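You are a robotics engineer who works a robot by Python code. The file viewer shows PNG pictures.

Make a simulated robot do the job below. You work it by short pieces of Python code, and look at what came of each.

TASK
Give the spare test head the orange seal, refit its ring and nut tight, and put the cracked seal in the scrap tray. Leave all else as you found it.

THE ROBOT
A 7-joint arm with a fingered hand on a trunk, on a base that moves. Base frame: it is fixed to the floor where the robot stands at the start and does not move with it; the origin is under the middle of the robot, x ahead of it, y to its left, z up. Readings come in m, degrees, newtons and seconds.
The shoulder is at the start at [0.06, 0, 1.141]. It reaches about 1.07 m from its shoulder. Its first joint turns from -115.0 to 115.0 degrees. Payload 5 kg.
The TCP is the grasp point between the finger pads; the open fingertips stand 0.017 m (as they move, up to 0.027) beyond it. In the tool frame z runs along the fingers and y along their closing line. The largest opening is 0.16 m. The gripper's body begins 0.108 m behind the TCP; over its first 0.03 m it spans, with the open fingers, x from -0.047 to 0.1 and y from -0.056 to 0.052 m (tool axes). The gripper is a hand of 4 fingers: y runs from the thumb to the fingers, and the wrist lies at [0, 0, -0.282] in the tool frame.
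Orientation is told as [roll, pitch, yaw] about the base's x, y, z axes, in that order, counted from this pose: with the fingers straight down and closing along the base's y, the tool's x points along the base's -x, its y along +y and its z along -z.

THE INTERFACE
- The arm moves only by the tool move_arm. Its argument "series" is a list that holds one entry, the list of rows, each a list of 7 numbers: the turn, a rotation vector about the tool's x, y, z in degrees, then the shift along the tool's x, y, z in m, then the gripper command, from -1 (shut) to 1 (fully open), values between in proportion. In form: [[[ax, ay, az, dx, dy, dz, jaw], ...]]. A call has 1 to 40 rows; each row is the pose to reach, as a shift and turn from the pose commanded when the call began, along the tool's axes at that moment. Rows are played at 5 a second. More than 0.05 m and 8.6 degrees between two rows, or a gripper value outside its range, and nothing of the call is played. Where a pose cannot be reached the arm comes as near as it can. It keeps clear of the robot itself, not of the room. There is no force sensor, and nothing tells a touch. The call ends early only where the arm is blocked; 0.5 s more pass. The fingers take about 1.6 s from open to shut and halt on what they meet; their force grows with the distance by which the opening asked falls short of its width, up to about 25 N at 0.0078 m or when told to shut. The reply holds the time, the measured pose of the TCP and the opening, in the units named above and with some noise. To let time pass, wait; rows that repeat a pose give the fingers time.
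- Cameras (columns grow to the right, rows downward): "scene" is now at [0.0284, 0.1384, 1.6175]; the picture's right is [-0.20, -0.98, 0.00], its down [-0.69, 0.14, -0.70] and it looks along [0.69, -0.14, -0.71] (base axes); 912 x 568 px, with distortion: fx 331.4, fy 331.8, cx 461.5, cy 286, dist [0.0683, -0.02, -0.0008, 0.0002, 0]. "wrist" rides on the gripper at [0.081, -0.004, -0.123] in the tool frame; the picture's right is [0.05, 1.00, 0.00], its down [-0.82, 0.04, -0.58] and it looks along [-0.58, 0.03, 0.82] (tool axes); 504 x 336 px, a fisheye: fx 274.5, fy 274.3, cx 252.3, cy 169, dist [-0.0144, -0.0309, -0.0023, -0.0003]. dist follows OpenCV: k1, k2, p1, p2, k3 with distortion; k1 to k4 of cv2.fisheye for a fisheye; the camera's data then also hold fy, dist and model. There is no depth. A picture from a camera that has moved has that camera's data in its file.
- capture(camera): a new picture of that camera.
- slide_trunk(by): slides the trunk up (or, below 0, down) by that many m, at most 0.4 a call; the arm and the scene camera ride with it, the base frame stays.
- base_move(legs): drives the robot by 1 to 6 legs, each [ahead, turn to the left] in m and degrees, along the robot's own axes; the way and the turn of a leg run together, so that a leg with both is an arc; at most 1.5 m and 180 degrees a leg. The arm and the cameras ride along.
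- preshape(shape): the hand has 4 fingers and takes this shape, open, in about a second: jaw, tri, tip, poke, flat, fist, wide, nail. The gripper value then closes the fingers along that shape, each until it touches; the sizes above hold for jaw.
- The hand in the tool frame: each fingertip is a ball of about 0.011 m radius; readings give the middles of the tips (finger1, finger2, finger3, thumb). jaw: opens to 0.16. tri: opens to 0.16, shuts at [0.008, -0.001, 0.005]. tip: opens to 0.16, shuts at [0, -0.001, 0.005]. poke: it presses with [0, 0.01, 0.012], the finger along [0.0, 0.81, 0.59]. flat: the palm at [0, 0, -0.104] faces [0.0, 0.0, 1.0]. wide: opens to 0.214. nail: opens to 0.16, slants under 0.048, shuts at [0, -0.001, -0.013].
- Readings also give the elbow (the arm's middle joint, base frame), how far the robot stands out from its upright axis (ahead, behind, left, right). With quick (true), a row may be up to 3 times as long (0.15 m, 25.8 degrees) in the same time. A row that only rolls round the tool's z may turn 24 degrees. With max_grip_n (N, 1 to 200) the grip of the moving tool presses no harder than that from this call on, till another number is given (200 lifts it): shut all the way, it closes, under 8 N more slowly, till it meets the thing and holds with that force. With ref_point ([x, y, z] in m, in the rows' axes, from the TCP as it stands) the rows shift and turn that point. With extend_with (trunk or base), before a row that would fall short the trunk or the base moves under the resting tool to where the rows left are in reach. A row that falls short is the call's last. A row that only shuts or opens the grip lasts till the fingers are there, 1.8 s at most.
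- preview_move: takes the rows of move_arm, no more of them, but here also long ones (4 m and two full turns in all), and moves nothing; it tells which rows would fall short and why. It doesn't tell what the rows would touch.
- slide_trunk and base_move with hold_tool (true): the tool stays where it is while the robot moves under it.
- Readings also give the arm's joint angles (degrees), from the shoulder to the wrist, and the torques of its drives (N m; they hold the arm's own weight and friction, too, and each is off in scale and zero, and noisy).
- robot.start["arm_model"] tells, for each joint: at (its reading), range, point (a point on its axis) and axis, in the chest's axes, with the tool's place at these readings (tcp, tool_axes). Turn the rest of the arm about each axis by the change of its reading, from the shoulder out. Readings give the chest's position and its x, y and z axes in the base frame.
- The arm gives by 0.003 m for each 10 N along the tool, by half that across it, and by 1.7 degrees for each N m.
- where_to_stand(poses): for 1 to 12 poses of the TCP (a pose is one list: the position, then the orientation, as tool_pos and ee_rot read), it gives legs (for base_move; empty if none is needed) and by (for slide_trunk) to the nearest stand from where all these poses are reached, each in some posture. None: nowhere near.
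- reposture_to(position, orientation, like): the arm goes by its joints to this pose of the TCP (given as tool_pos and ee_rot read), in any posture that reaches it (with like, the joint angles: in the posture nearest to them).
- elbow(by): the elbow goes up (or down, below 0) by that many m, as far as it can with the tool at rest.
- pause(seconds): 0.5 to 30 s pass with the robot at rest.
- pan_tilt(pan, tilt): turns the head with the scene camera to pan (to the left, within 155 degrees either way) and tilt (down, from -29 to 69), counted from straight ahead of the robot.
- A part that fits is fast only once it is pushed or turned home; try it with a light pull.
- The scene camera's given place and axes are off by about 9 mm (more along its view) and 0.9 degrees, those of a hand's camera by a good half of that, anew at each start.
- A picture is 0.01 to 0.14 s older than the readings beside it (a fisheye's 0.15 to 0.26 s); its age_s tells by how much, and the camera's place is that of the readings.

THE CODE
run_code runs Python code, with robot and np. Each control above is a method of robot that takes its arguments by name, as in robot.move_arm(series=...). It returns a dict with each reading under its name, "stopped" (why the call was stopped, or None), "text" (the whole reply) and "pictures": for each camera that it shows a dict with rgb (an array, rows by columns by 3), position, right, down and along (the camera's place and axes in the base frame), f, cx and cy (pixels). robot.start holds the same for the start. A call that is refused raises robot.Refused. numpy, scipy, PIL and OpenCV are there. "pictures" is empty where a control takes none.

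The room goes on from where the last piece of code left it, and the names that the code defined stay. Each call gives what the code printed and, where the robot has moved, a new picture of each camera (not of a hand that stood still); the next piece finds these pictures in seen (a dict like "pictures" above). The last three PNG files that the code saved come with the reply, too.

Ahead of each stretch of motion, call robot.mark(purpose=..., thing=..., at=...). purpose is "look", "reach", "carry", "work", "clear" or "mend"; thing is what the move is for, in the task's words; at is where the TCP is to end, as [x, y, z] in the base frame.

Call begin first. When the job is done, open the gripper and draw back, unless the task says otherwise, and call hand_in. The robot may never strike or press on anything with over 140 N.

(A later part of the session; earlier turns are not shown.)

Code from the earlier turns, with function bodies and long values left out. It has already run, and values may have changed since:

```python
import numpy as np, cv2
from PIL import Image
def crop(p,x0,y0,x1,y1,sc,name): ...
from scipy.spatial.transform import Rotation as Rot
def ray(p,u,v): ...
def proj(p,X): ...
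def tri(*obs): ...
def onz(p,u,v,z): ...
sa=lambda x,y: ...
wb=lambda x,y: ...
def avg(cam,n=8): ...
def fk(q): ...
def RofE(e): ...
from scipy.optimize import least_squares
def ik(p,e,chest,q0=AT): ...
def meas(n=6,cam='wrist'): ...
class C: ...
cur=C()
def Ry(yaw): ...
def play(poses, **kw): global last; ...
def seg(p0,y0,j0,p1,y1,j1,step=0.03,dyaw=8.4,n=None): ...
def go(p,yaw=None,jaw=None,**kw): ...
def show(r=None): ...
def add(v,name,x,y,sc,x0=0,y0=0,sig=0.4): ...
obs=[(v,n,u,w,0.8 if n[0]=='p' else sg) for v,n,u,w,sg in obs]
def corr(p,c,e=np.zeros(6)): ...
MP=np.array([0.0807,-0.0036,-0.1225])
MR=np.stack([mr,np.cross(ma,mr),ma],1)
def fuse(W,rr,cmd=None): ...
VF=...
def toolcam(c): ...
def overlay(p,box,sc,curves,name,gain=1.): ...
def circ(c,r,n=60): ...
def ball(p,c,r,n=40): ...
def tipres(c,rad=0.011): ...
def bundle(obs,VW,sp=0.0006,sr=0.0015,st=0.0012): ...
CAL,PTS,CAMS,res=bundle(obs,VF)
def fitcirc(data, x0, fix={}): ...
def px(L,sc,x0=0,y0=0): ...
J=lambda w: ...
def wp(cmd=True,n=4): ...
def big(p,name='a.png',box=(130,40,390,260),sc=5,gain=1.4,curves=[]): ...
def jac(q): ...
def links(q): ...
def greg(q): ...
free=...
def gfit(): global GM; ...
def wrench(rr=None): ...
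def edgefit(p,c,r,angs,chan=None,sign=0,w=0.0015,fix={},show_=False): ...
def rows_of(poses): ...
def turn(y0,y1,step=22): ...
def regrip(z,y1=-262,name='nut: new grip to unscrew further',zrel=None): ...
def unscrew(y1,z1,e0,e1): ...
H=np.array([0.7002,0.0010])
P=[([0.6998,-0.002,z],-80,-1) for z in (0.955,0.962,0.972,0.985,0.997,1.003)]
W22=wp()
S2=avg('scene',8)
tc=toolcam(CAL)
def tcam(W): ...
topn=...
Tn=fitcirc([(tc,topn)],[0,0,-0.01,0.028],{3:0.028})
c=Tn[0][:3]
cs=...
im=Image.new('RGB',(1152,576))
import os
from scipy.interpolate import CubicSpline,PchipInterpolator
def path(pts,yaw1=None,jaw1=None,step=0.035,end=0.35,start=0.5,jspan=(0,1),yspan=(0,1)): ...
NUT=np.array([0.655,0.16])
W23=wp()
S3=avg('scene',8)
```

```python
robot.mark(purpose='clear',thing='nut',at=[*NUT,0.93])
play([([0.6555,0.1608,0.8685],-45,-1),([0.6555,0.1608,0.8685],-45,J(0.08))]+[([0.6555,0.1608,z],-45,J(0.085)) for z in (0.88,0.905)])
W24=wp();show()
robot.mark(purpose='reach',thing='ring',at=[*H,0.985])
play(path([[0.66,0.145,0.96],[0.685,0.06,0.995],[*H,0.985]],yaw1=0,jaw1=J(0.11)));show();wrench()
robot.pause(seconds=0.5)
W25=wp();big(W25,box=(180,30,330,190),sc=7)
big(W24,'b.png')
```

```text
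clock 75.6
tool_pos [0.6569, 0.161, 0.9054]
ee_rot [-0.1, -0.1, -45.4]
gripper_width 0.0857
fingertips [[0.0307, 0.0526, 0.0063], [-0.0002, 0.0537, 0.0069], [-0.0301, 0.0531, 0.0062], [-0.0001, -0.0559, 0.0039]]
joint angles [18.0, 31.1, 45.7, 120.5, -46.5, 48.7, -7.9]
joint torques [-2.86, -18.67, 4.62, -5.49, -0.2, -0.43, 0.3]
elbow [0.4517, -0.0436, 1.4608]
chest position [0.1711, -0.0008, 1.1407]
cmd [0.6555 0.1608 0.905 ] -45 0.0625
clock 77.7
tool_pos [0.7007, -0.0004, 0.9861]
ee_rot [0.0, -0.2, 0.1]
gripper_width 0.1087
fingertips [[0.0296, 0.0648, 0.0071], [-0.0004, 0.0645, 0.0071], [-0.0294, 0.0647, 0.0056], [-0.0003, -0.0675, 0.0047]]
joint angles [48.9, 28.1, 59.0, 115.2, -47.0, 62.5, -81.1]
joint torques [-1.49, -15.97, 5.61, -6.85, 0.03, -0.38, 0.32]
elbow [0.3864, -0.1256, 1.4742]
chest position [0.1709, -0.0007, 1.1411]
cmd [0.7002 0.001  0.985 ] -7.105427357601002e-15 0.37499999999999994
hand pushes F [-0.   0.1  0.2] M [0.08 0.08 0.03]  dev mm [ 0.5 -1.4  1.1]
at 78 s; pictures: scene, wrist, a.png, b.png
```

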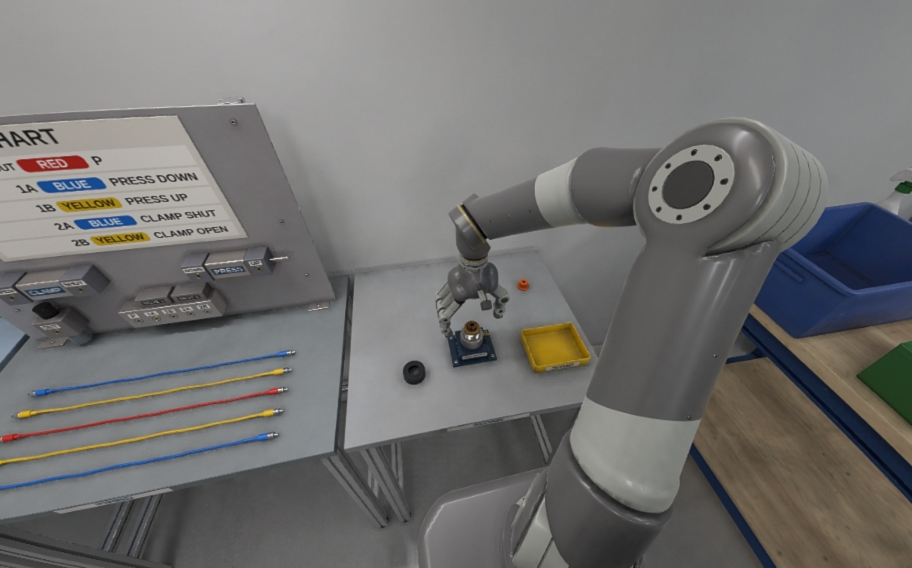

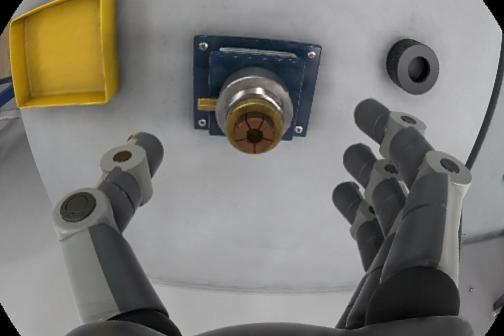

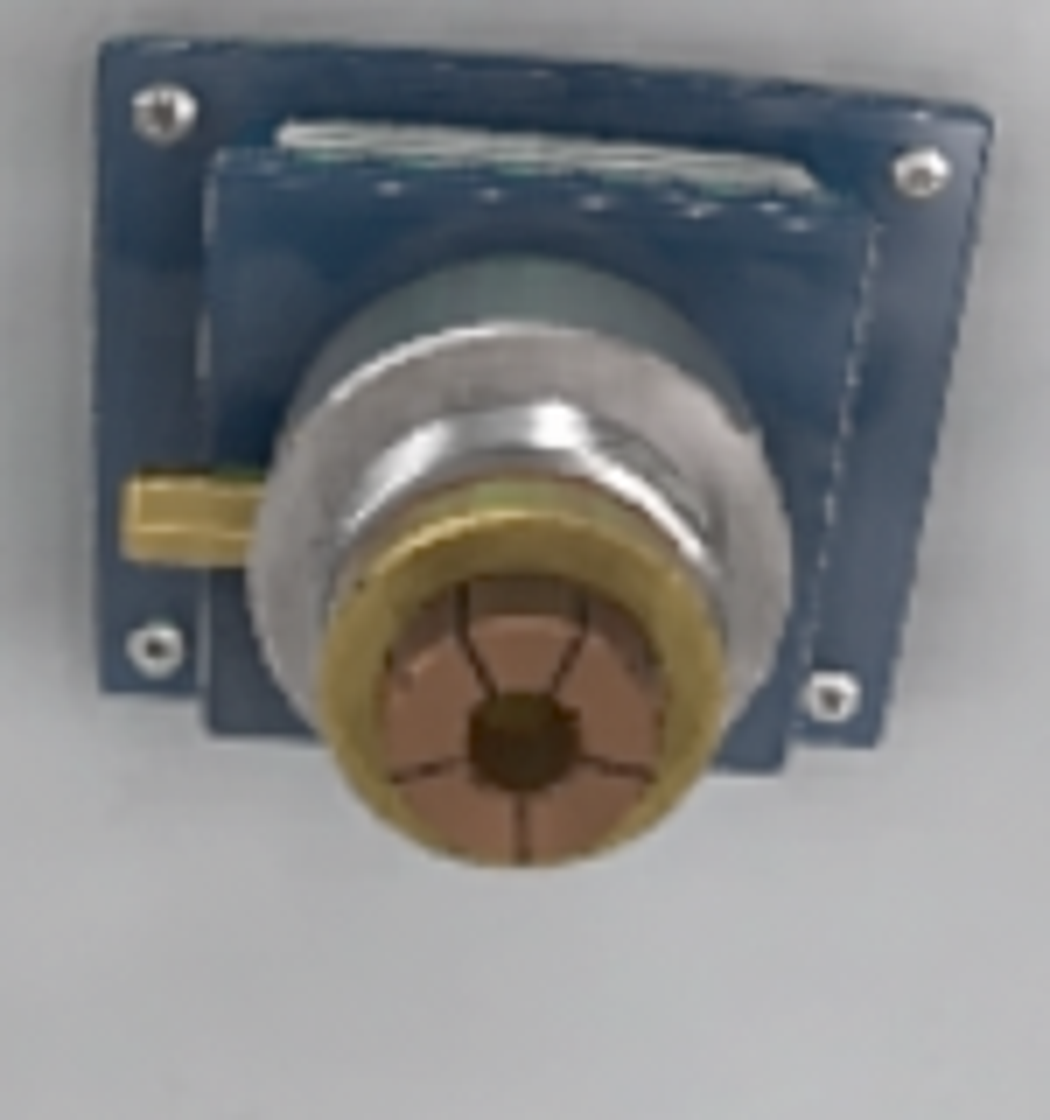

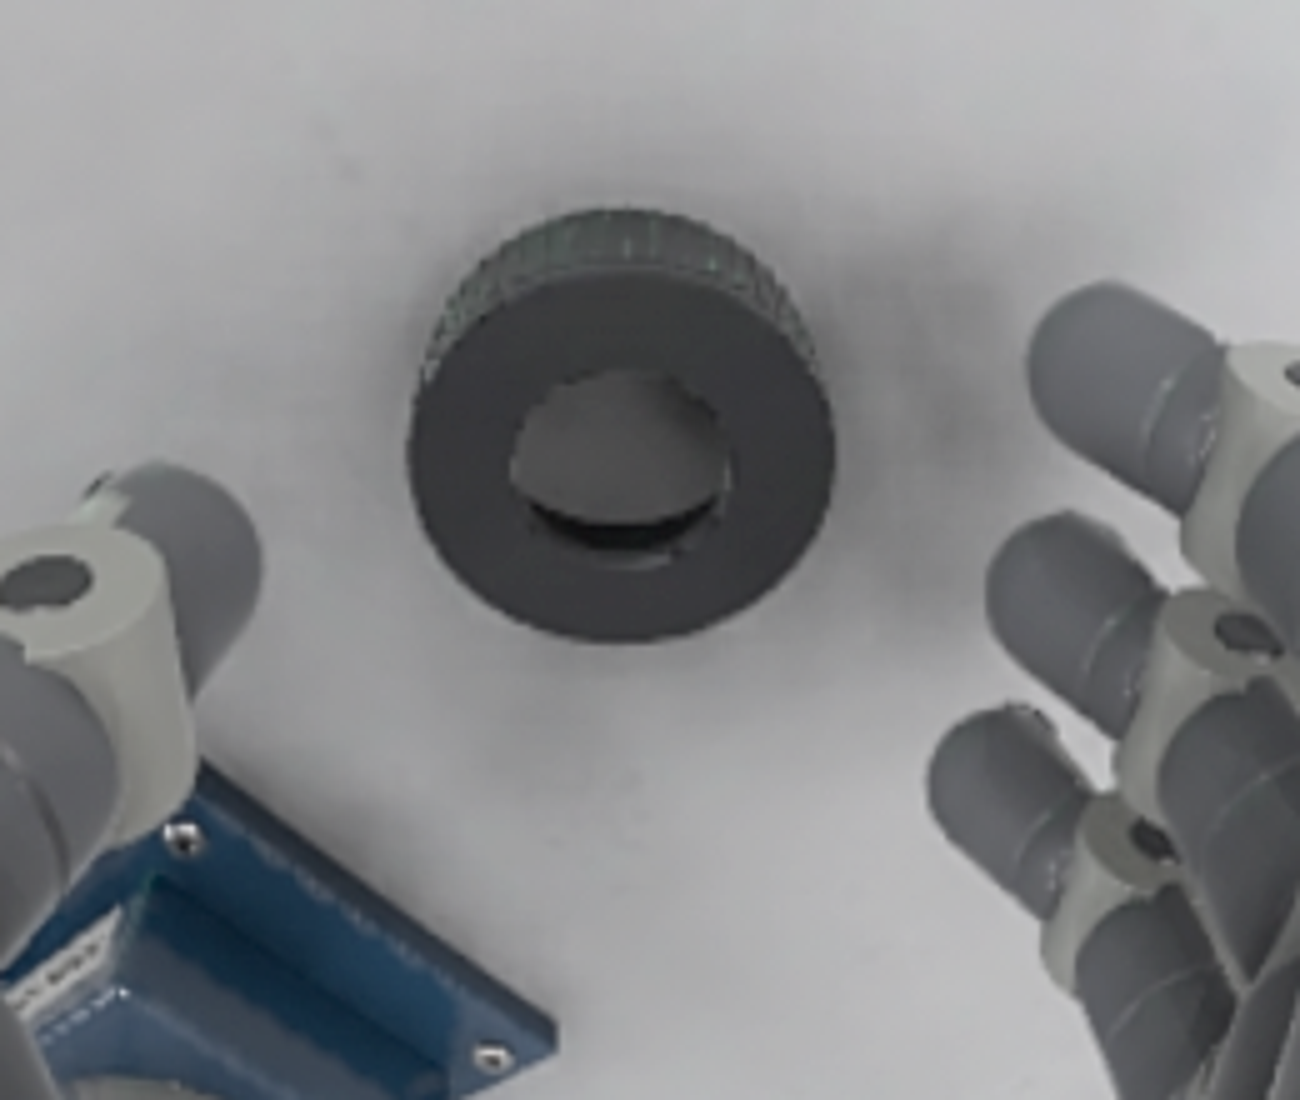

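```python
free.append((last['joint angles'],last['joint torques']));gfit()
def raw(W):
    q=dict(W);q['position']=W['tp']+W['tR']@MP;q['right'],q['down'],q['along']=(W['tR']@MR).T.copy();return q
for k in (5,6,10,14,22,24,25): VF['W%d'%k]=raw(globals()['W%d'%k])
def addv(v,d,sc,x0,y0):
    for n,xy in d.items(): add(v,n,*xy,sc,x0,y0)
addv('W5',dict(BR=(367,23),FR=(887,30),old=(625,652)),5,130,40)
addv('W6',dict(BR=(364,28),FR=(898,35),old=(630,682)),5,130,40)
addv('W10',dict(FR=(952,101),old=(640,678)),5,130,40)
addv('W14',dict(FR=(951,98),old=(636,672)),5,130,40)
addv('W22',dict(FL=(483,88),BL=(882,192),FR=(374,540)),5,130,10)
addv('W24',dict(FL=(183,838),BL=(492,1058)),5,130,40)
addv('W25',dict(FR=(164,112),FL=(921,174),BR=(155,648),BL=(830,697),old=(524,741)),7,180,30)
CAL2,PTS2,CAMS2,res=bundle(obs,VF,sp=0.0006,sr=np.array([0.0015,0.0015,0.006]))
print([(o[0],o[1],q.round(1)) for o,q in zip(obs,res) if np.abs(q).max()>1.8])
```

```text
[  3.41 -16.07  19.12  -1.82  -0.37  -0.21   2.12  -0.02  -0.4    0.36] [0.46 0.21 0.25 0.29 0.08 0.16 0.05]
cam [-0.0027 -0.0005 -0.0077] [-0.3   0.24 -0.13] sd [0.0006 0.0007 0.0008] [0.18 0.15 0.16] rms 0.6594195665034348
BL [0.742  0.0486 0.8622] [0.0005 0.0005 0.0013]
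BR [ 0.7376 -0.0509  0.8639] [0.0005 0.0005 0.0014]
FL [0.6622 0.0513 0.8623] [0.0004 0.0005 0.0011]
FR [ 0.6586 -0.0484  0.8628] [0.0004 0.0004 0.0012]
new [ 0.8944 -0.2227  0.8749] [0.0021 0.0013 0.0025]
old [ 7.001e-01 -1.000e-04  9.569e-01] [0.0003 0.0004 0.0008]
pBL [0.752  0.0571 0.8586] [0.0007 0.0009 0.0025]
pBR [ 0.7472 -0.0612  0.8577] [0.0007 0.0007 0.002 ]
pFL [0.6528 0.0614 0.859 ] [0.001  0.0009 0.0023]
pFR [ 0.648  -0.0576  0.8567] [0.0007 0.0007 0.0017]
W0 [0.62 0.15 0.31] [ 0.05 -0.13 -0.25]
W1 [ 0.13  0.38 -0.06] [ 0.06 -0.   -0.2 ]
W2 [-0.87 -2.6   0.58] [-0.24  0.14  0.49]
W3 [-0.05 -0.02  0.1 ] [0.   0.   0.37]
W4 [ 3.32 -0.05  1.21] [-0.03 -0.23  3.24]
W5 [-0.83 -0.08 -0.2 ] [-0.    0.05 -0.01]
W6 [-0.21 -0.36 -0.01] [-0.03  0.01 -0.12]
W10 [ 0.09 -0.26  0.05] [-0.02  0.02 -0.08]
W14 [-0.38 -0.32 -0.44] [-0.01  0.04 -0.1 ]
W22 [ 0.49  1.21 -0.66] [ 0.14 -0.05  0.07]
W24 [ 0.04  0.34 -0.53] [0.05 0.01 0.1 ]
W25 [-0.24  0.39 -0.01] [ 0.03  0.01 -0.27]
tips [-1.4 -0.7 -0.1  0.2  0.4  0.3 -0.5 -0.2 -0.3 -0.5 -0.   0.1 -0.4 -1.3
  1.2  1.   1.1  1.4  1.7  1.4]
[('W4', 'BR', array([-2.1,  0.1])), ('W4', 'old', array([0.7, 2. ])), ('W22', 'FR', array([ 1.9, -1.6]))]
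at 78 s; pictures: none, as the robot has not moved
```

```python
def bundle(obs,VW,loose=(),st=0.0012):
    names=sorted({o[1] for o in obs});vs=list(VW)
    X0=np.array([tri(*[(VW[v],u,w) for v,n,u,w,_ in obs if n==nm])[0] for nm in names])
    SP=np.array([[0.004 if v in loose else 0.0006]*3 for v in vs]);SR=np.array([[0.003,0.003,0.05] if v in loose else [0.0015,0.0015,0.004] for v in vs])
    def f(x):
        c=x[:6];E=x[6:6+6*len(vs)].reshape(-1,6);X=x[6+6*len(vs):].reshape(-1,3)
        cams={v:corr(VW[v],c,E[i]) for i,v in enumerate(vs)}
        r=[(proj(cams[v],X[names.index(n)])[0]-[u,w])/sg for v,n,u,w,sg in obs]
        return np.r_[np.ravel(r),c[:3]/[0.003,0.003,0.006],c[3:]/0.007,(E[:,:3]/SP).ravel(),(E[:,3:]/SR).ravel(),tipres(c)/st]
    r=least_squares(f,np.r_[np.zeros(6+6*len(vs)),X0.ravel()],x_scale=0.001,loss='soft_l1',f_scale=1.5)
    sd=np.sqrt(np.diag(np.linalg.inv(r.jac.T@r.jac)));x=r.x
    print('cam',x[:3].round(4),np.degrees(x[3:6]).round(2),'sd',sd[:3].round(4),np.degrees(sd[3:6]).round(2),'rms',np.sqrt(np.mean(r.fun[:2*len(obs)]**2)))
    k=6+6*len(vs)
    for i,n in enumerate(names): print(n,x[k+3*i:k+3*i+3].round(4),sd[k+3*i:k+3*i+3].round(4))
    E=x[6:k].reshape(-1,6)
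    for i,v in enumerate(vs): print(v,(E[i,:3]*1000).round(2),np.degrees(E[i,3:]).round(2))
    return x[:6],dict(zip(names,x[k:].reshape(-1,3))),{v:corr(VW[v],x[:6],E[i]) for i,v in enumerate(vs)},r.fun[:2*len(obs)].reshape(-1,2)
CAL,PTS,CAMS,res=bundle(obs,VF,loose=('W2','W3','W4','W22','W24'),st=0.002)
tc=toolcam(CAL)
p=CAMS['W25'];h=PTS['old']
def zr(p,L):
    # circle on the head's axis: fit z and r
    r=least_squares(lambda x:[1000*(np.linalg.norm(onz(p,u,v,x[0])[:2]-h[:2])-x[1]) for u,v in L],[0.94,0.02],x_scale=.001);return r.x.round(4),np.abs(r.fun).max().round(2)
q=lambda L:px(L,7,180,30)
print('ring top',zr(p,q([(321,685),(345,595),(420,530),(520,507),(630,532),(705,605),(727,690),(700,780),(620,845),(430,845),(350,780)])))
print('ring bottom',zr(p,q([(360,550),(420,500),(520,477),(620,500),(690,560)])))
print('body top',zr(p,q([(245,570),(275,450),(370,358),(520,320),(670,365),(765,460),(792,575),(765,690),(275,680)])))
print('seal top',zr(p,q([(383,735),(415,655),(520,613),(630,660),(665,740),(625,830),(520,866),(420,825)])))
print('neck base',zr(p,q([(345,510),(400,440),(520,402),(630,435),(700,510)])))
cs=[(circ([*h[:2],z],r,90),col) for z,r,col in((0.957,0.013,'red'),(0.947,0.020,'red'),(0.941,0.020,'lime'),(0.941,0.022,'cyan'),(0.922,0.022,'blue'),(0.922,0.031,'yellow'))]
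big(p,box=(205,55,305,165),sc=10,curves=cs)
```

```text
cam [-0.0018 -0.0006 -0.0084] [-0.21 -0.04  0.08] sd [0.0006 0.0008 0.0011] [0.2  0.15 0.19] rms 0.390690617881486
BL [0.7421 0.0498 0.8596] [0.0008 0.0008 0.002 ]
BR [ 0.7384 -0.0511  0.8606] [0.0006 0.0006 0.0018]
FL [0.6617 0.0524 0.8597] [0.0006 0.0007 0.0018]
FR [ 0.658  -0.0485  0.8602] [0.0006 0.0005 0.0016]
new [ 0.8982 -0.2243  0.87  ] [0.0024 0.0014 0.003 ]
old [7.001e-01 4.000e-04 9.560e-01] [0.0005 0.0005 0.0011]
pBL [0.7523 0.0587 0.8572] [0.0009 0.0011 0.0028]
pBR [ 0.7484 -0.0613  0.8544] [0.0008 0.0008 0.0023]
pFL [0.6521 0.0623 0.8568] [0.001  0.0011 0.0026]
pFR [ 0.6476 -0.0582  0.8543] [0.0008 0.0007 0.002 ]
W0 [0.37 0.08 0.18] [ 0.03 -0.07 -0.08]
W1 [ 0.   -0.02  0.04] [ 0.   -0.01 -0.01]
W2 [-1.66 -3.31  1.79] [-0.06  0.12  1.19]
W3 [0.04 1.64 1.02] [-0.03 -0.03  1.02]
W4 [ 5.33 -0.12  3.92] [-0.02 -0.14  4.17]
W5 [-0.58  0.06 -0.12] [0.01 0.03 0.08]
W6 [ 0.07 -0.24  0.04] [-0.02 -0.01 -0.01]
W10 [ 0.38 -0.14  0.17] [-0.02 -0.01 -0.03]
W14 [-0.1  -0.19 -0.32] [-0.01  0.01 -0.04]
W22 [ 0.32  1.83 -3.05] [ 0.04 -0.02  0.42]
W24 [ 0.11  1.77 -2.92] [0.02 0.01 0.26]
W25 [-0.25  0.42 -0.01] [0.05 0.03 0.03]
ring top (array([0.9464, 0.02  ]), np.float64(0.31))
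ring bottom (array([0.9391, 0.0202]), np.float64(0.18))
body top (array([0.9195, 0.0305]), np.float64(0.5))
seal top (array([0.9566, 0.0134]), np.float64(0.28))
neck base (array([0.9194, 0.0212]), np.float64(0.2))
at 78 s; pictures: a.png
```

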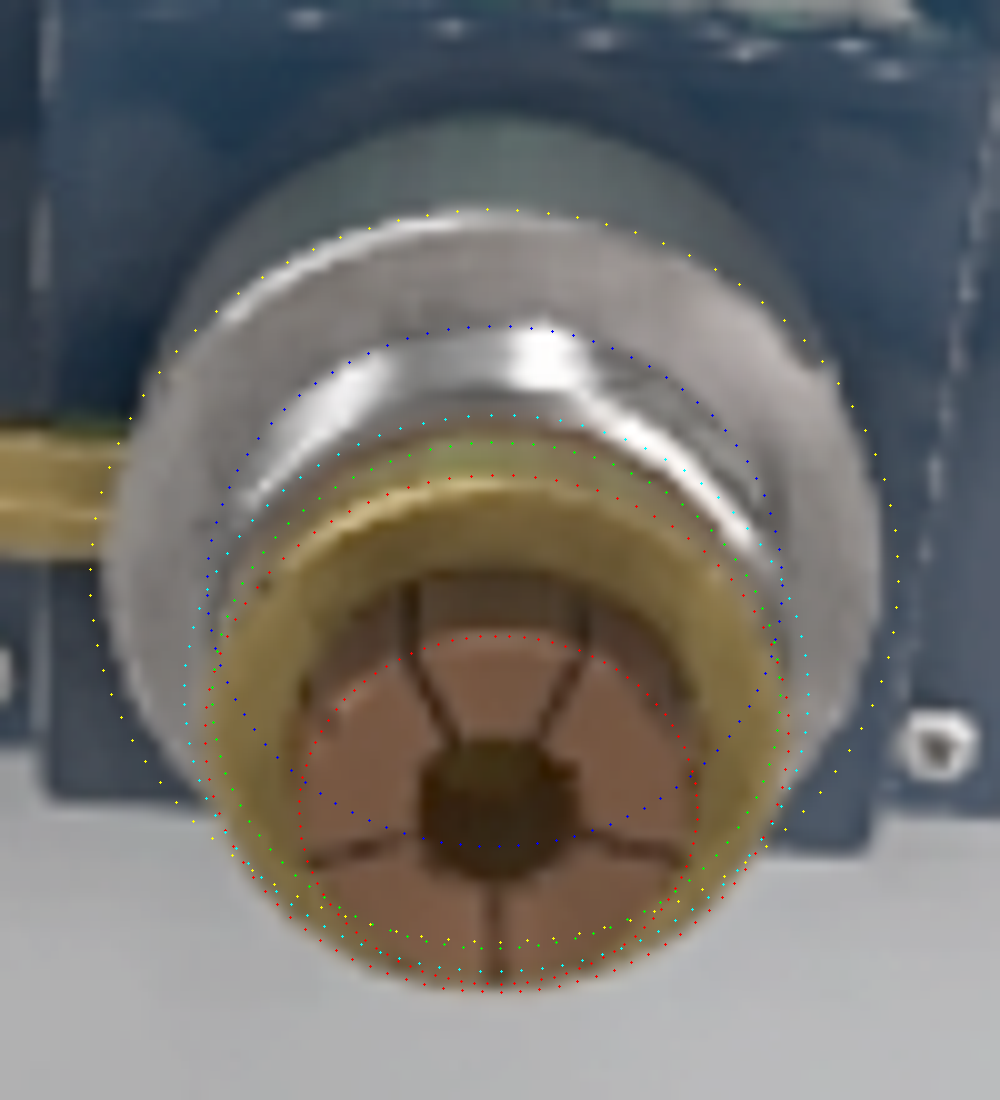

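```python
H=np.array([0.7001,0.0004])
robot.mark(purpose='reach',thing='ring',at=[*H,0.949])
last=robot.preshape(shape='tip');cur.jaw=1;show()
G=np.array([H[0],H[1]+0.0008])
play(path([[*G,0.949]],jaw1=J(0.058),step=0.008)+[([*G,0.949],cur.yaw,J(0.058))]);show();wrench()
W26=wp();big(W26)
```

```text
clock 79.1
tool_pos [0.7007, -0.0002, 0.9862]
ee_rot [0.0, -0.2, 0.0]
gripper_width 0.1595
fingertips [[0.0295, 0.1243, -0.0146], [0.0001, 0.0914, 0.0068], [-0.0298, 0.1226, -0.0135], [-0.0002, -0.092, 0.0041]]
joint angles [48.9, 28.0, 59.0, 115.2, -47.0, 62.5, -81.0]
joint torques [-1.51, -16.34, 5.01, -6.59, 0.05, -0.4, 0.38]
elbow [0.3864, -0.1256, 1.4742]
chest position [0.1709, -0.0008, 1.1411]
cmd [0.7002 0.001  0.985 ] -7.105427357601002e-15 1
clock 81.0
tool_pos [0.7018, 0.0012, 0.9497]
ee_rot [0.0, -0.2, 0.0]
gripper_width 0.068
fingertips [[0.0303, 0.1219, -0.0123], [0.0009, 0.0412, 0.0066], [-0.0301, 0.1246, -0.0151], [0.0, -0.051, 0.004]]
joint angles [45.6, 31.3, 55.4, 116.7, -49.6, 57.9, -76.3]
joint torques [-1.73, -17.52, 5.3, -5.91, 0.02, -0.46, 0.46]
elbow [0.4082, -0.137, 1.4603]
chest position [0.171, -0.0008, 1.1411]
cmd [0.7001 0.0012 0.949 ] -7.105427357601002e-15 -0.275
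hand pushes F [-0.1 -0.1 -0.6] M [ 0.   -0.05 -0.1 ]  dev mm [ 1.7 -0.   0.7]
at 81 s; pictures: scene, wrist, a.png
```

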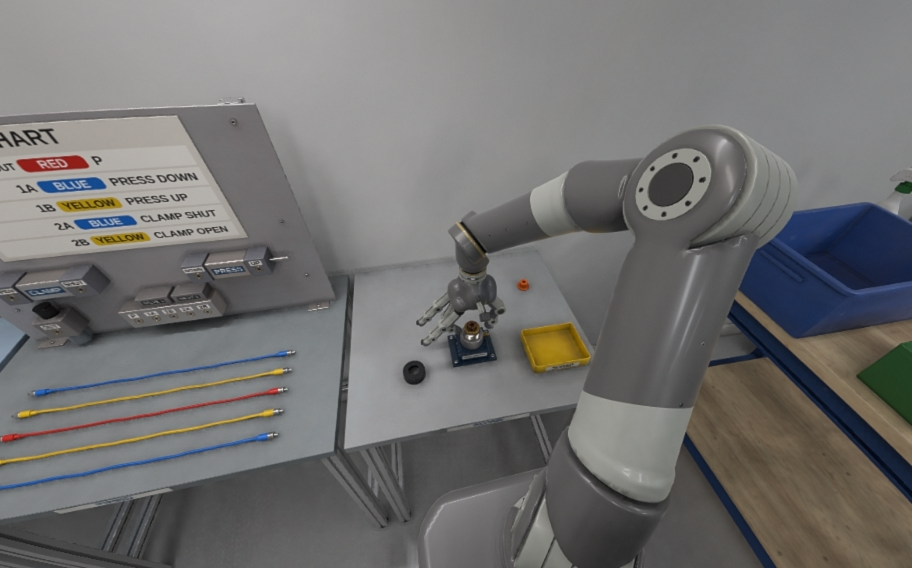

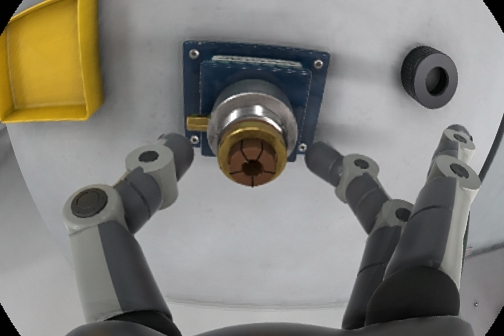

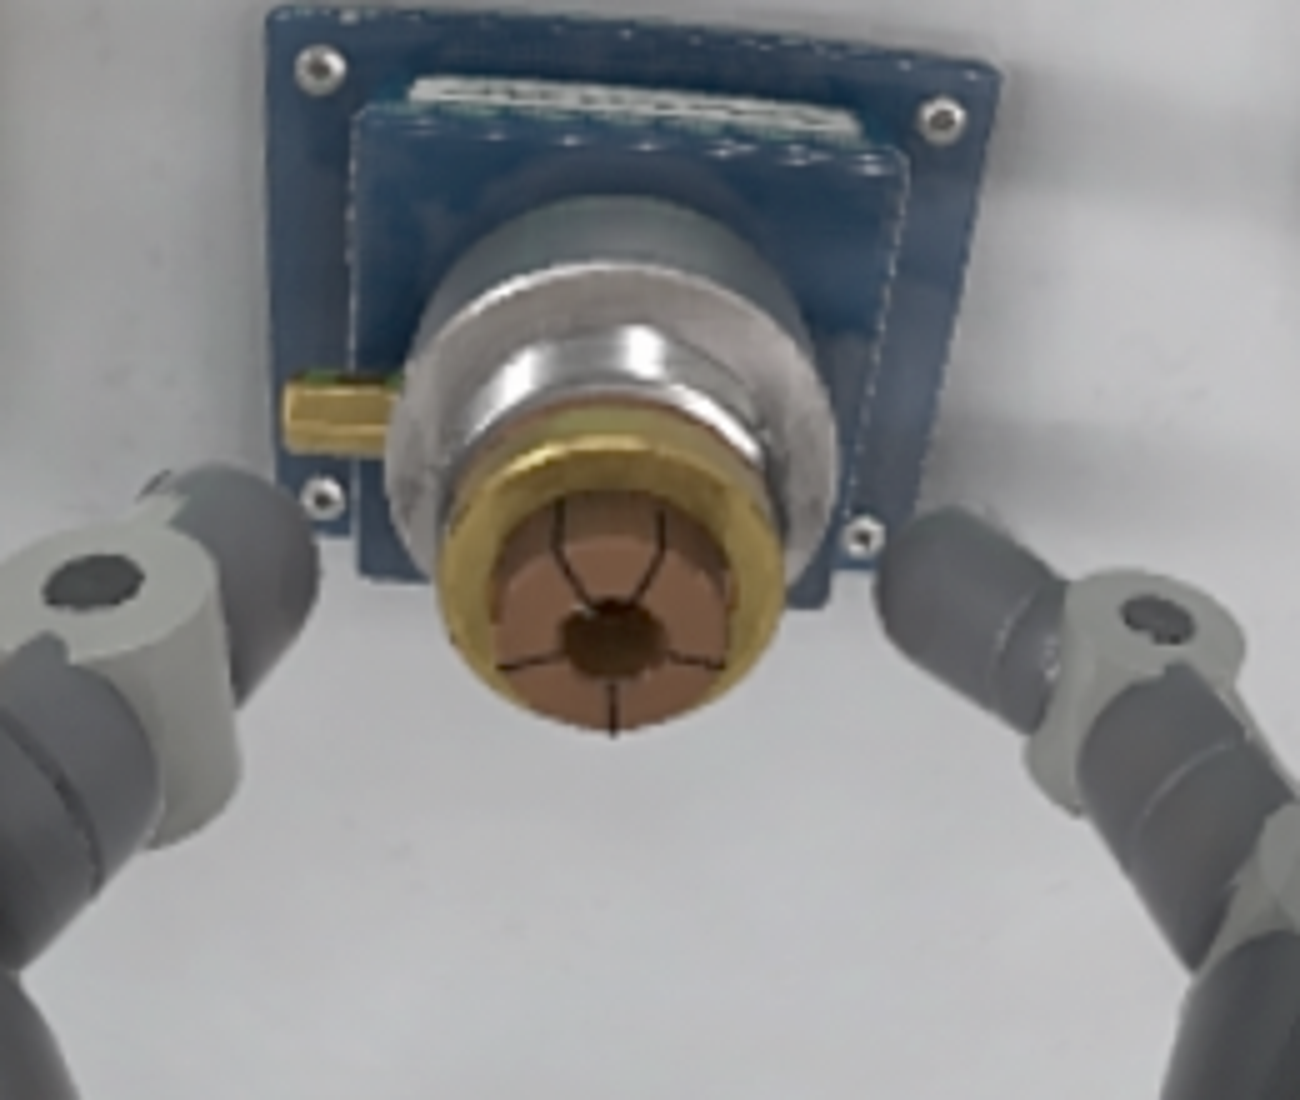

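```python
q5=lambda L:px(L,5,130,40)
print('ring top (tool)',fitcirc([(tc,q5([(437,580),(460,505),(525,452),(612,434),(700,452),(762,510),(786,585),(765,655),(715,705),(500,695),(455,645)]))],[0,0,0,0.02],{3:0.02}))
print('seal top (tool)',fitcirc([(tc,q5([(494,635),(520,570),(612,532),(700,572),(730,640),(700,700),(612,733),(525,700)]))],[0,0,0,0.0134],{3:0.0134}))
def locate(W,d,sc=5,x0=130,y0=40):
    uv=np.array(px(list(d.values()),sc,x0,y0));X=np.array([PTS[k] for k in d])
    def f(e): return np.r_[((proj(corr(W,np.zeros(6),e),X)-uv)/0.3).ravel(),e[:3]/0.003,e[3:]/[0.002,0.002,0.02]]
    e=least_squares(f,np.zeros(6),x_scale=0.001).x
    tp=W['position']+e[:3]+Rot.from_rotvec(e[3:]).apply(W['tp']-W['position'])
    print('tool by vision',tp.round(4),'dev from cmd',((tp-cur.p)*1000).round(1),'rot',np.degrees(e[3:]).round(2),'res',f(e)[:2*len(d)].round(1));return corr(W,np.zeros(6),e)
locate(W26,dict(FR=(320,68),FL=(941,120),BR=(322,497),BL=(861,537),old=(612,639)));
```

```text
ring top (tool) (array([ 0.0009, -0.0017,  0.0011,  0.02  ]), np.float64(0.21))
seal top (tool) (array([-0.0023, -0.0016, -0.0034,  0.0134]), np.float64(0.24))
tool by vision [0.6997 0.0022 0.9497] dev from cmd [-0.4  1.   0.7] rot [ 0.06 -0.02  0.2 ] res [-0.  -0.4  0.2  0.8 -0.   0.6  0.6 -0.6 -0.5 -0.2]
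at 81 s; pictures: none, as the robot has not moved
```

```python
G=np.array([0.7002,0.0005])
robot.mark(purpose='reach',thing='ring',at=[*G,0.9483])
play([([*G,0.9483],0,J(0.05)),([*G,0.9483],0,-1),([*G,0.9483],0,-1)],max_grip_n=8);show();wrench()
W27=wp();big(W27,'b.png')
if 0.034<last['gripper_width']<0.043:
    robot.mark(purpose='carry',thing='ring',at=[*G,0.975])
    play([([*G,z],0,-1) for z in(0.9505,0.954,0.958)]);show();wrench()
    W28=wp();big(W28)
```

```text
clock 83.6
tool_pos [0.6999, 0.0007, 0.948]
ee_rot [0.0, -0.2, 0.0]
gripper_width 0.0369
fingertips [[0.0301, 0.1069, -0.0002], [0.0003, 0.0275, 0.0065], [-0.0299, 0.1066, -0.0011], [-0.0001, -0.0312, 0.0046]]
joint angles [45.6, 31.4, 55.3, 116.7, -49.7, 57.7, -76.3]
joint torques [-1.52, -17.63, 5.52, -6.19, -0.08, -0.45, 0.43]
elbow [0.4075, -0.1378, 1.4606]
chest position [0.1709, -0.0008, 1.1411]
cmd [7.002e-01 5.000e-04 9.483e-01] 0 -1
hand pushes F [-0.2 -0.4  0.2] M [-0.   -0.01 -0.07]  dev mm [-0.3  0.2 -0.3]
clock 84.7
tool_pos [0.7013, 0.0007, 0.9578]
ee_rot [0.0, -0.2, 0.0]
gripper_width 0.0369
fingertips [[0.0303, 0.0965, 0.0048], [0.0003, 0.0275, 0.0065], [-0.0295, 0.0966, 0.0037], [-0.0001, -0.0312, 0.0046]]
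joint angles [47.0, 31.0, 57.0, 116.3, -49.8, 59.3, -77.0]
joint torques [-2.62, -17.48, 5.59, -6.45, 0.01, -0.4, 0.31]
elbow [0.4023, -0.136, 1.4633]
chest position [0.171, 0.001, 1.1409]
cmd [7.002e-01 5.000e-04 9.580e-01] 0 -1
hand pushes F [-0.   0.6  0.6] M [-0.09  0.12  0.05]  dev mm [ 1.1  0.2 -0.2]
at 85 s; pictures: scene, wrist, b.png, a.png
```

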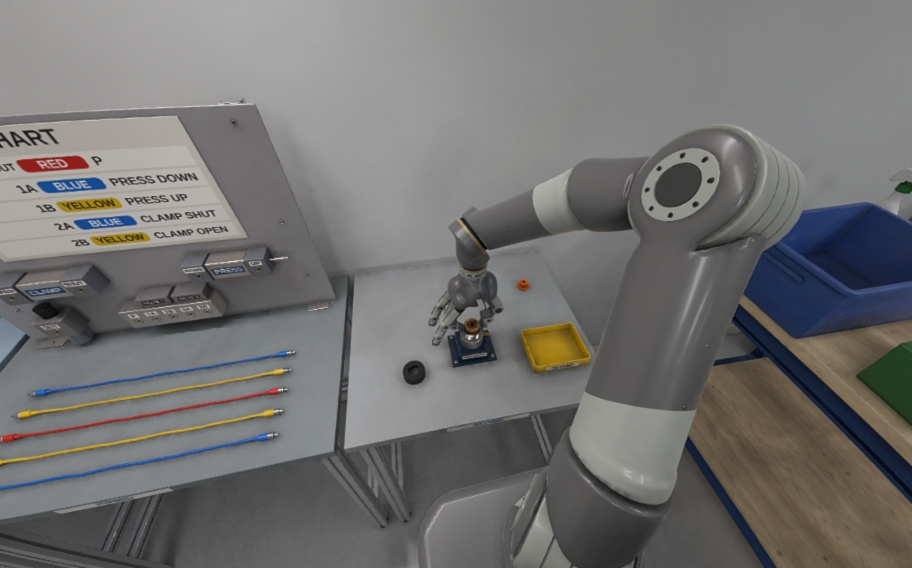

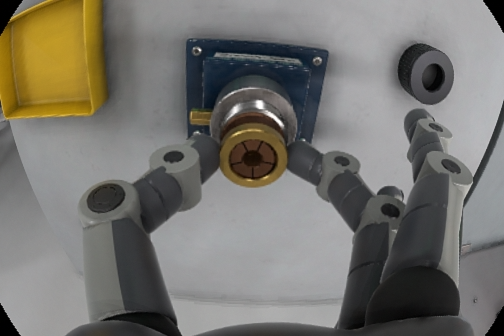

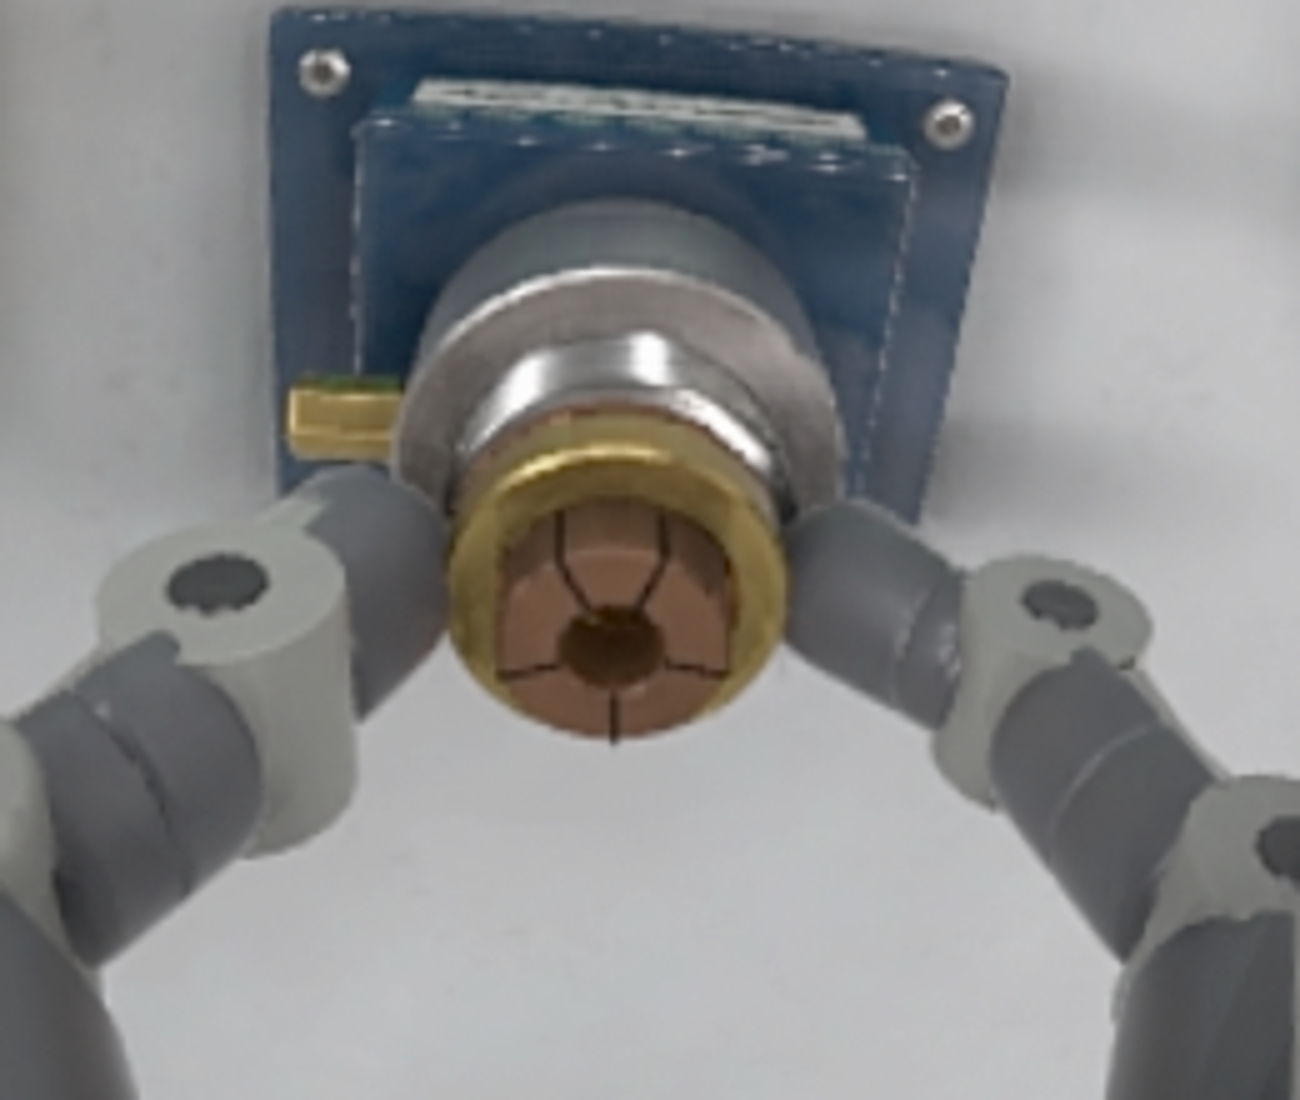

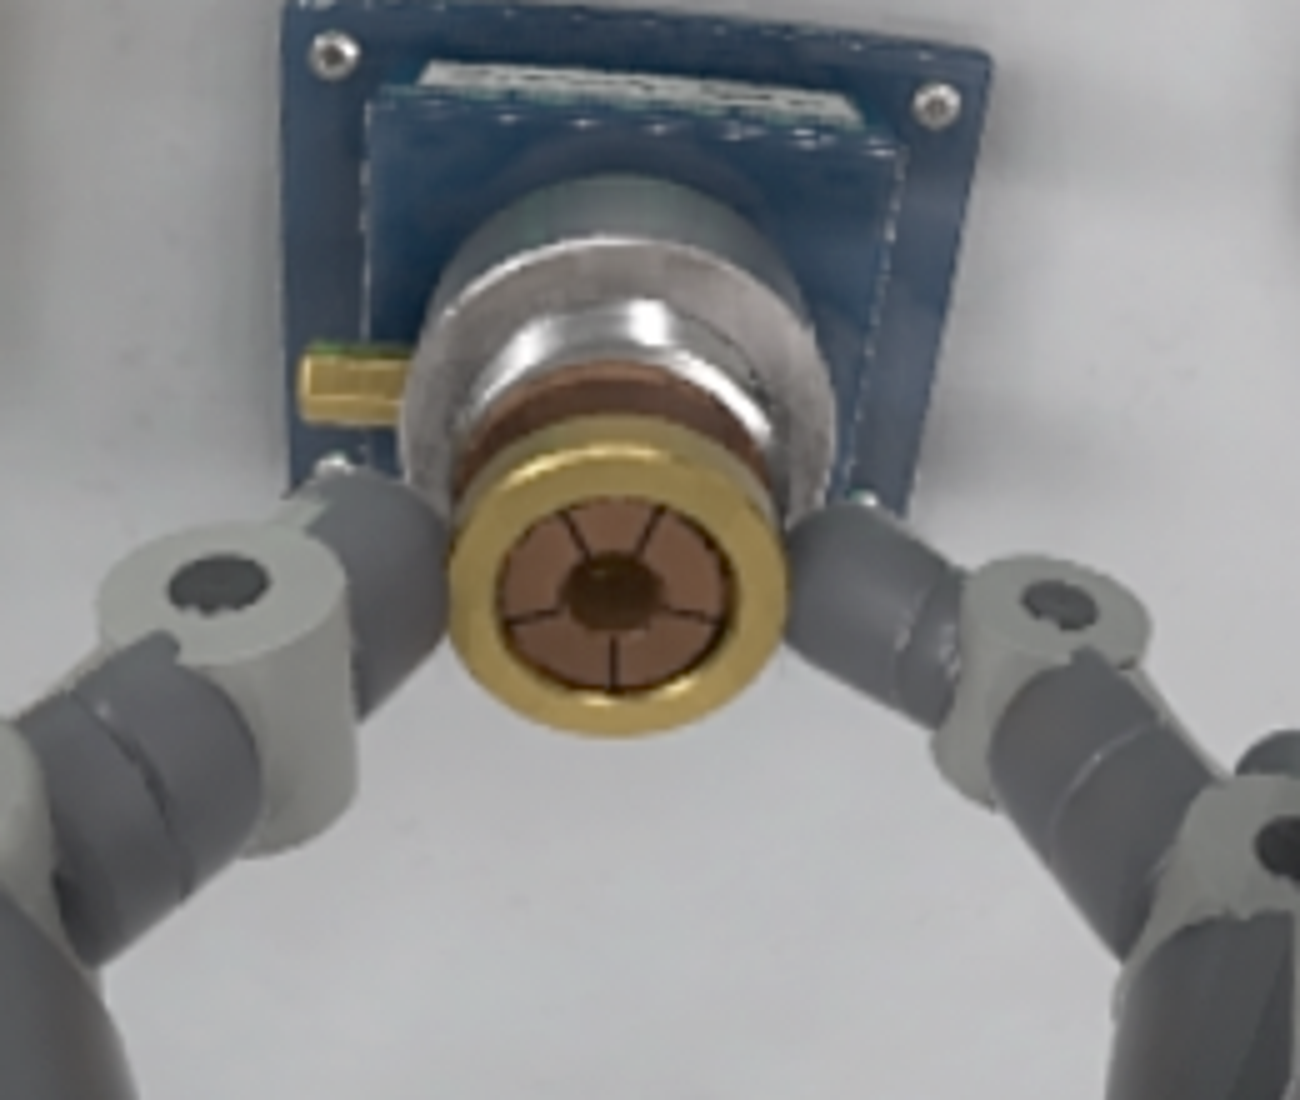

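```python
RING=np.array([0.785,0.14])
robot.mark(purpose='carry',thing='ring',at=[*RING,0.868])
P=[([*G,0.966],0,-1),([*G,0.978],0,-1)]
p_save=cur.p.copy();cur.p=np.array([*G,0.978]);P+=path([[0.715,0.03,0.995],[0.765,0.115,0.965],[*RING,0.90],[*RING,0.869]],start=0.6,step=0.033);cur.p=p_save
play(P);show();wrench()
W29=wp();big(W29)
```

```text
clock 87.3
tool_pos [0.785, 0.1392, 0.8692]
ee_rot [0.0, -0.1, 0.0]
gripper_width 0.0369
fingertips [[0.0299, 0.0951, 0.0049], [0.0003, 0.0275, 0.0065], [-0.0302, 0.095, 0.0033], [-0.0001, -0.0312, 0.0046]]
joint angles [18.6, 49.5, 45.5, 98.1, -60.1, 60.5, -60.7]
joint torques [-1.46, -25.99, 7.86, -5.58, 0.06, -0.51, 0.35]
elbow [0.5362, -0.0755, 1.372]
chest position [0.1711, 0.001, 1.1406]
cmd [0.785 0.14  0.869] 0.0 -1.0
hand pushes F [-0.2 -0.3  1.6] M [0.27 0.02 0.01]  dev mm [ 0.  -0.8  0.2]
at 87 s; pictures: scene, wrist, a.png
```

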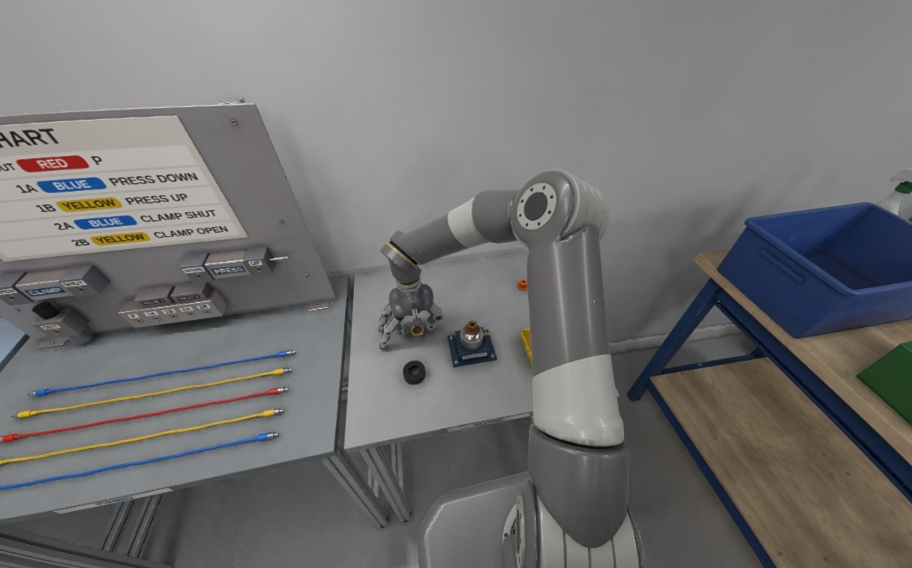

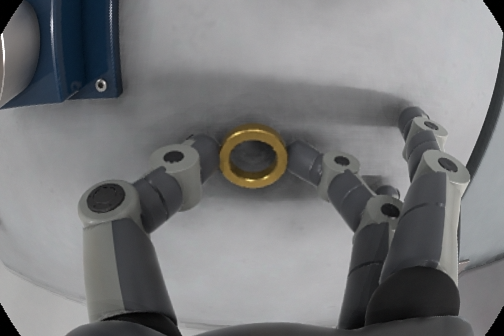

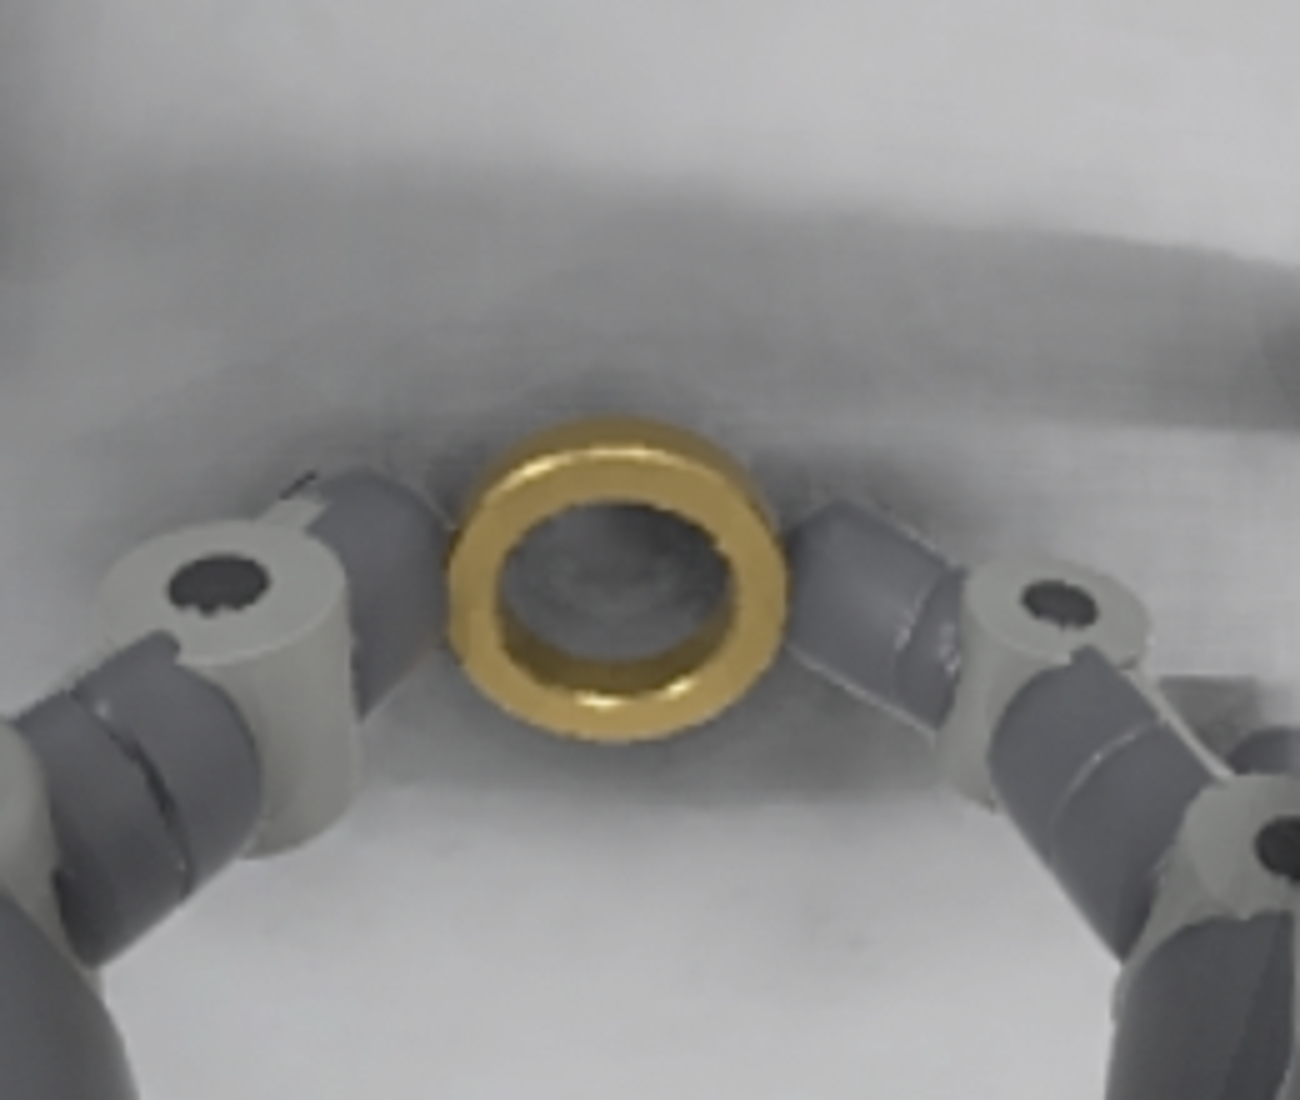

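```python
free.append((last['joint angles'],last['joint torques']));gfit()
play([([*RING,0.8665],0,-1)]);show();wrench()
robot.mark(purpose='clear',thing='ring',at=[*RING,0.90])
play([([*RING,0.8665],0,J(0.040)),([*RING,0.8665],0,J(0.044)),([*RING,0.8665],0,J(0.052)),([*RING,0.872],0,J(0.056)),([*RING,0.885],0,J(0.056)),([*RING,0.90],0,J(0.056))]);show();wrench()
W30=wp();big(W30)
```

```text
[ 3.700e+00 -1.445e+01  1.754e+01 -1.790e+00  1.800e-01 -2.000e-01
  2.210e+00 -1.000e-02 -4.100e-01  3.600e-01] [0.45 0.25 0.24 0.29 0.09 0.15 0.04]
clock 87.7
tool_pos [0.785, 0.1393, 0.8688]
ee_rot [0.0, -0.2, 0.0]
gripper_width 0.0369
fingertips [[0.0299, 0.0951, 0.0049], [0.0003, 0.0275, 0.0065], [-0.0302, 0.095, 0.0033], [-0.0001, -0.0312, 0.0046]]
joint angles [18.6, 49.6, 45.5, 98.2, -60.1, 60.3, -60.5]
joint torques [-1.7, -22.89, 6.41, -4.77, -0.07, -0.66, 0.44]
elbow [0.5393, -0.073, 1.3728]
chest position [0.1708, 0.0009, 1.1406]
cmd [0.785  0.14   0.8665] 0 -1
hand pushes F [ 1.5  0.4 -6. ] M [ 0.03  0.13 -0.08]  dev mm [ 0.  -0.7  2.3]
clock 89.8
tool_pos [0.7851, 0.1396, 0.9019]
ee_rot [0.0, -0.2, 0.0]
gripper_width 0.0554
fingertips [[0.0301, 0.1243, -0.0142], [0.0003, 0.0392, 0.0069], [-0.0295, 0.124, -0.0154], [-0.0006, -0.0408, 0.005]]
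joint angles [20.3, 46.9, 48.1, 98.1, -59.2, 63.9, -62.9]
joint torques [-2.26, -24.76, 7.31, -5.99, -0.05, -0.31, 0.34]
elbow [0.5214, -0.0769, 1.3885]
chest position [0.1712, 0.001, 1.1404]
cmd [0.785 0.14  0.9  ] 0 -0.30000000000000004
hand pushes F [ 0.2  0.2 -0.2] M [-0.13  0.16  0.02]  dev mm [ 0.1 -0.4  1.9]
at 90 s; pictures: scene, wrist, a.png
```

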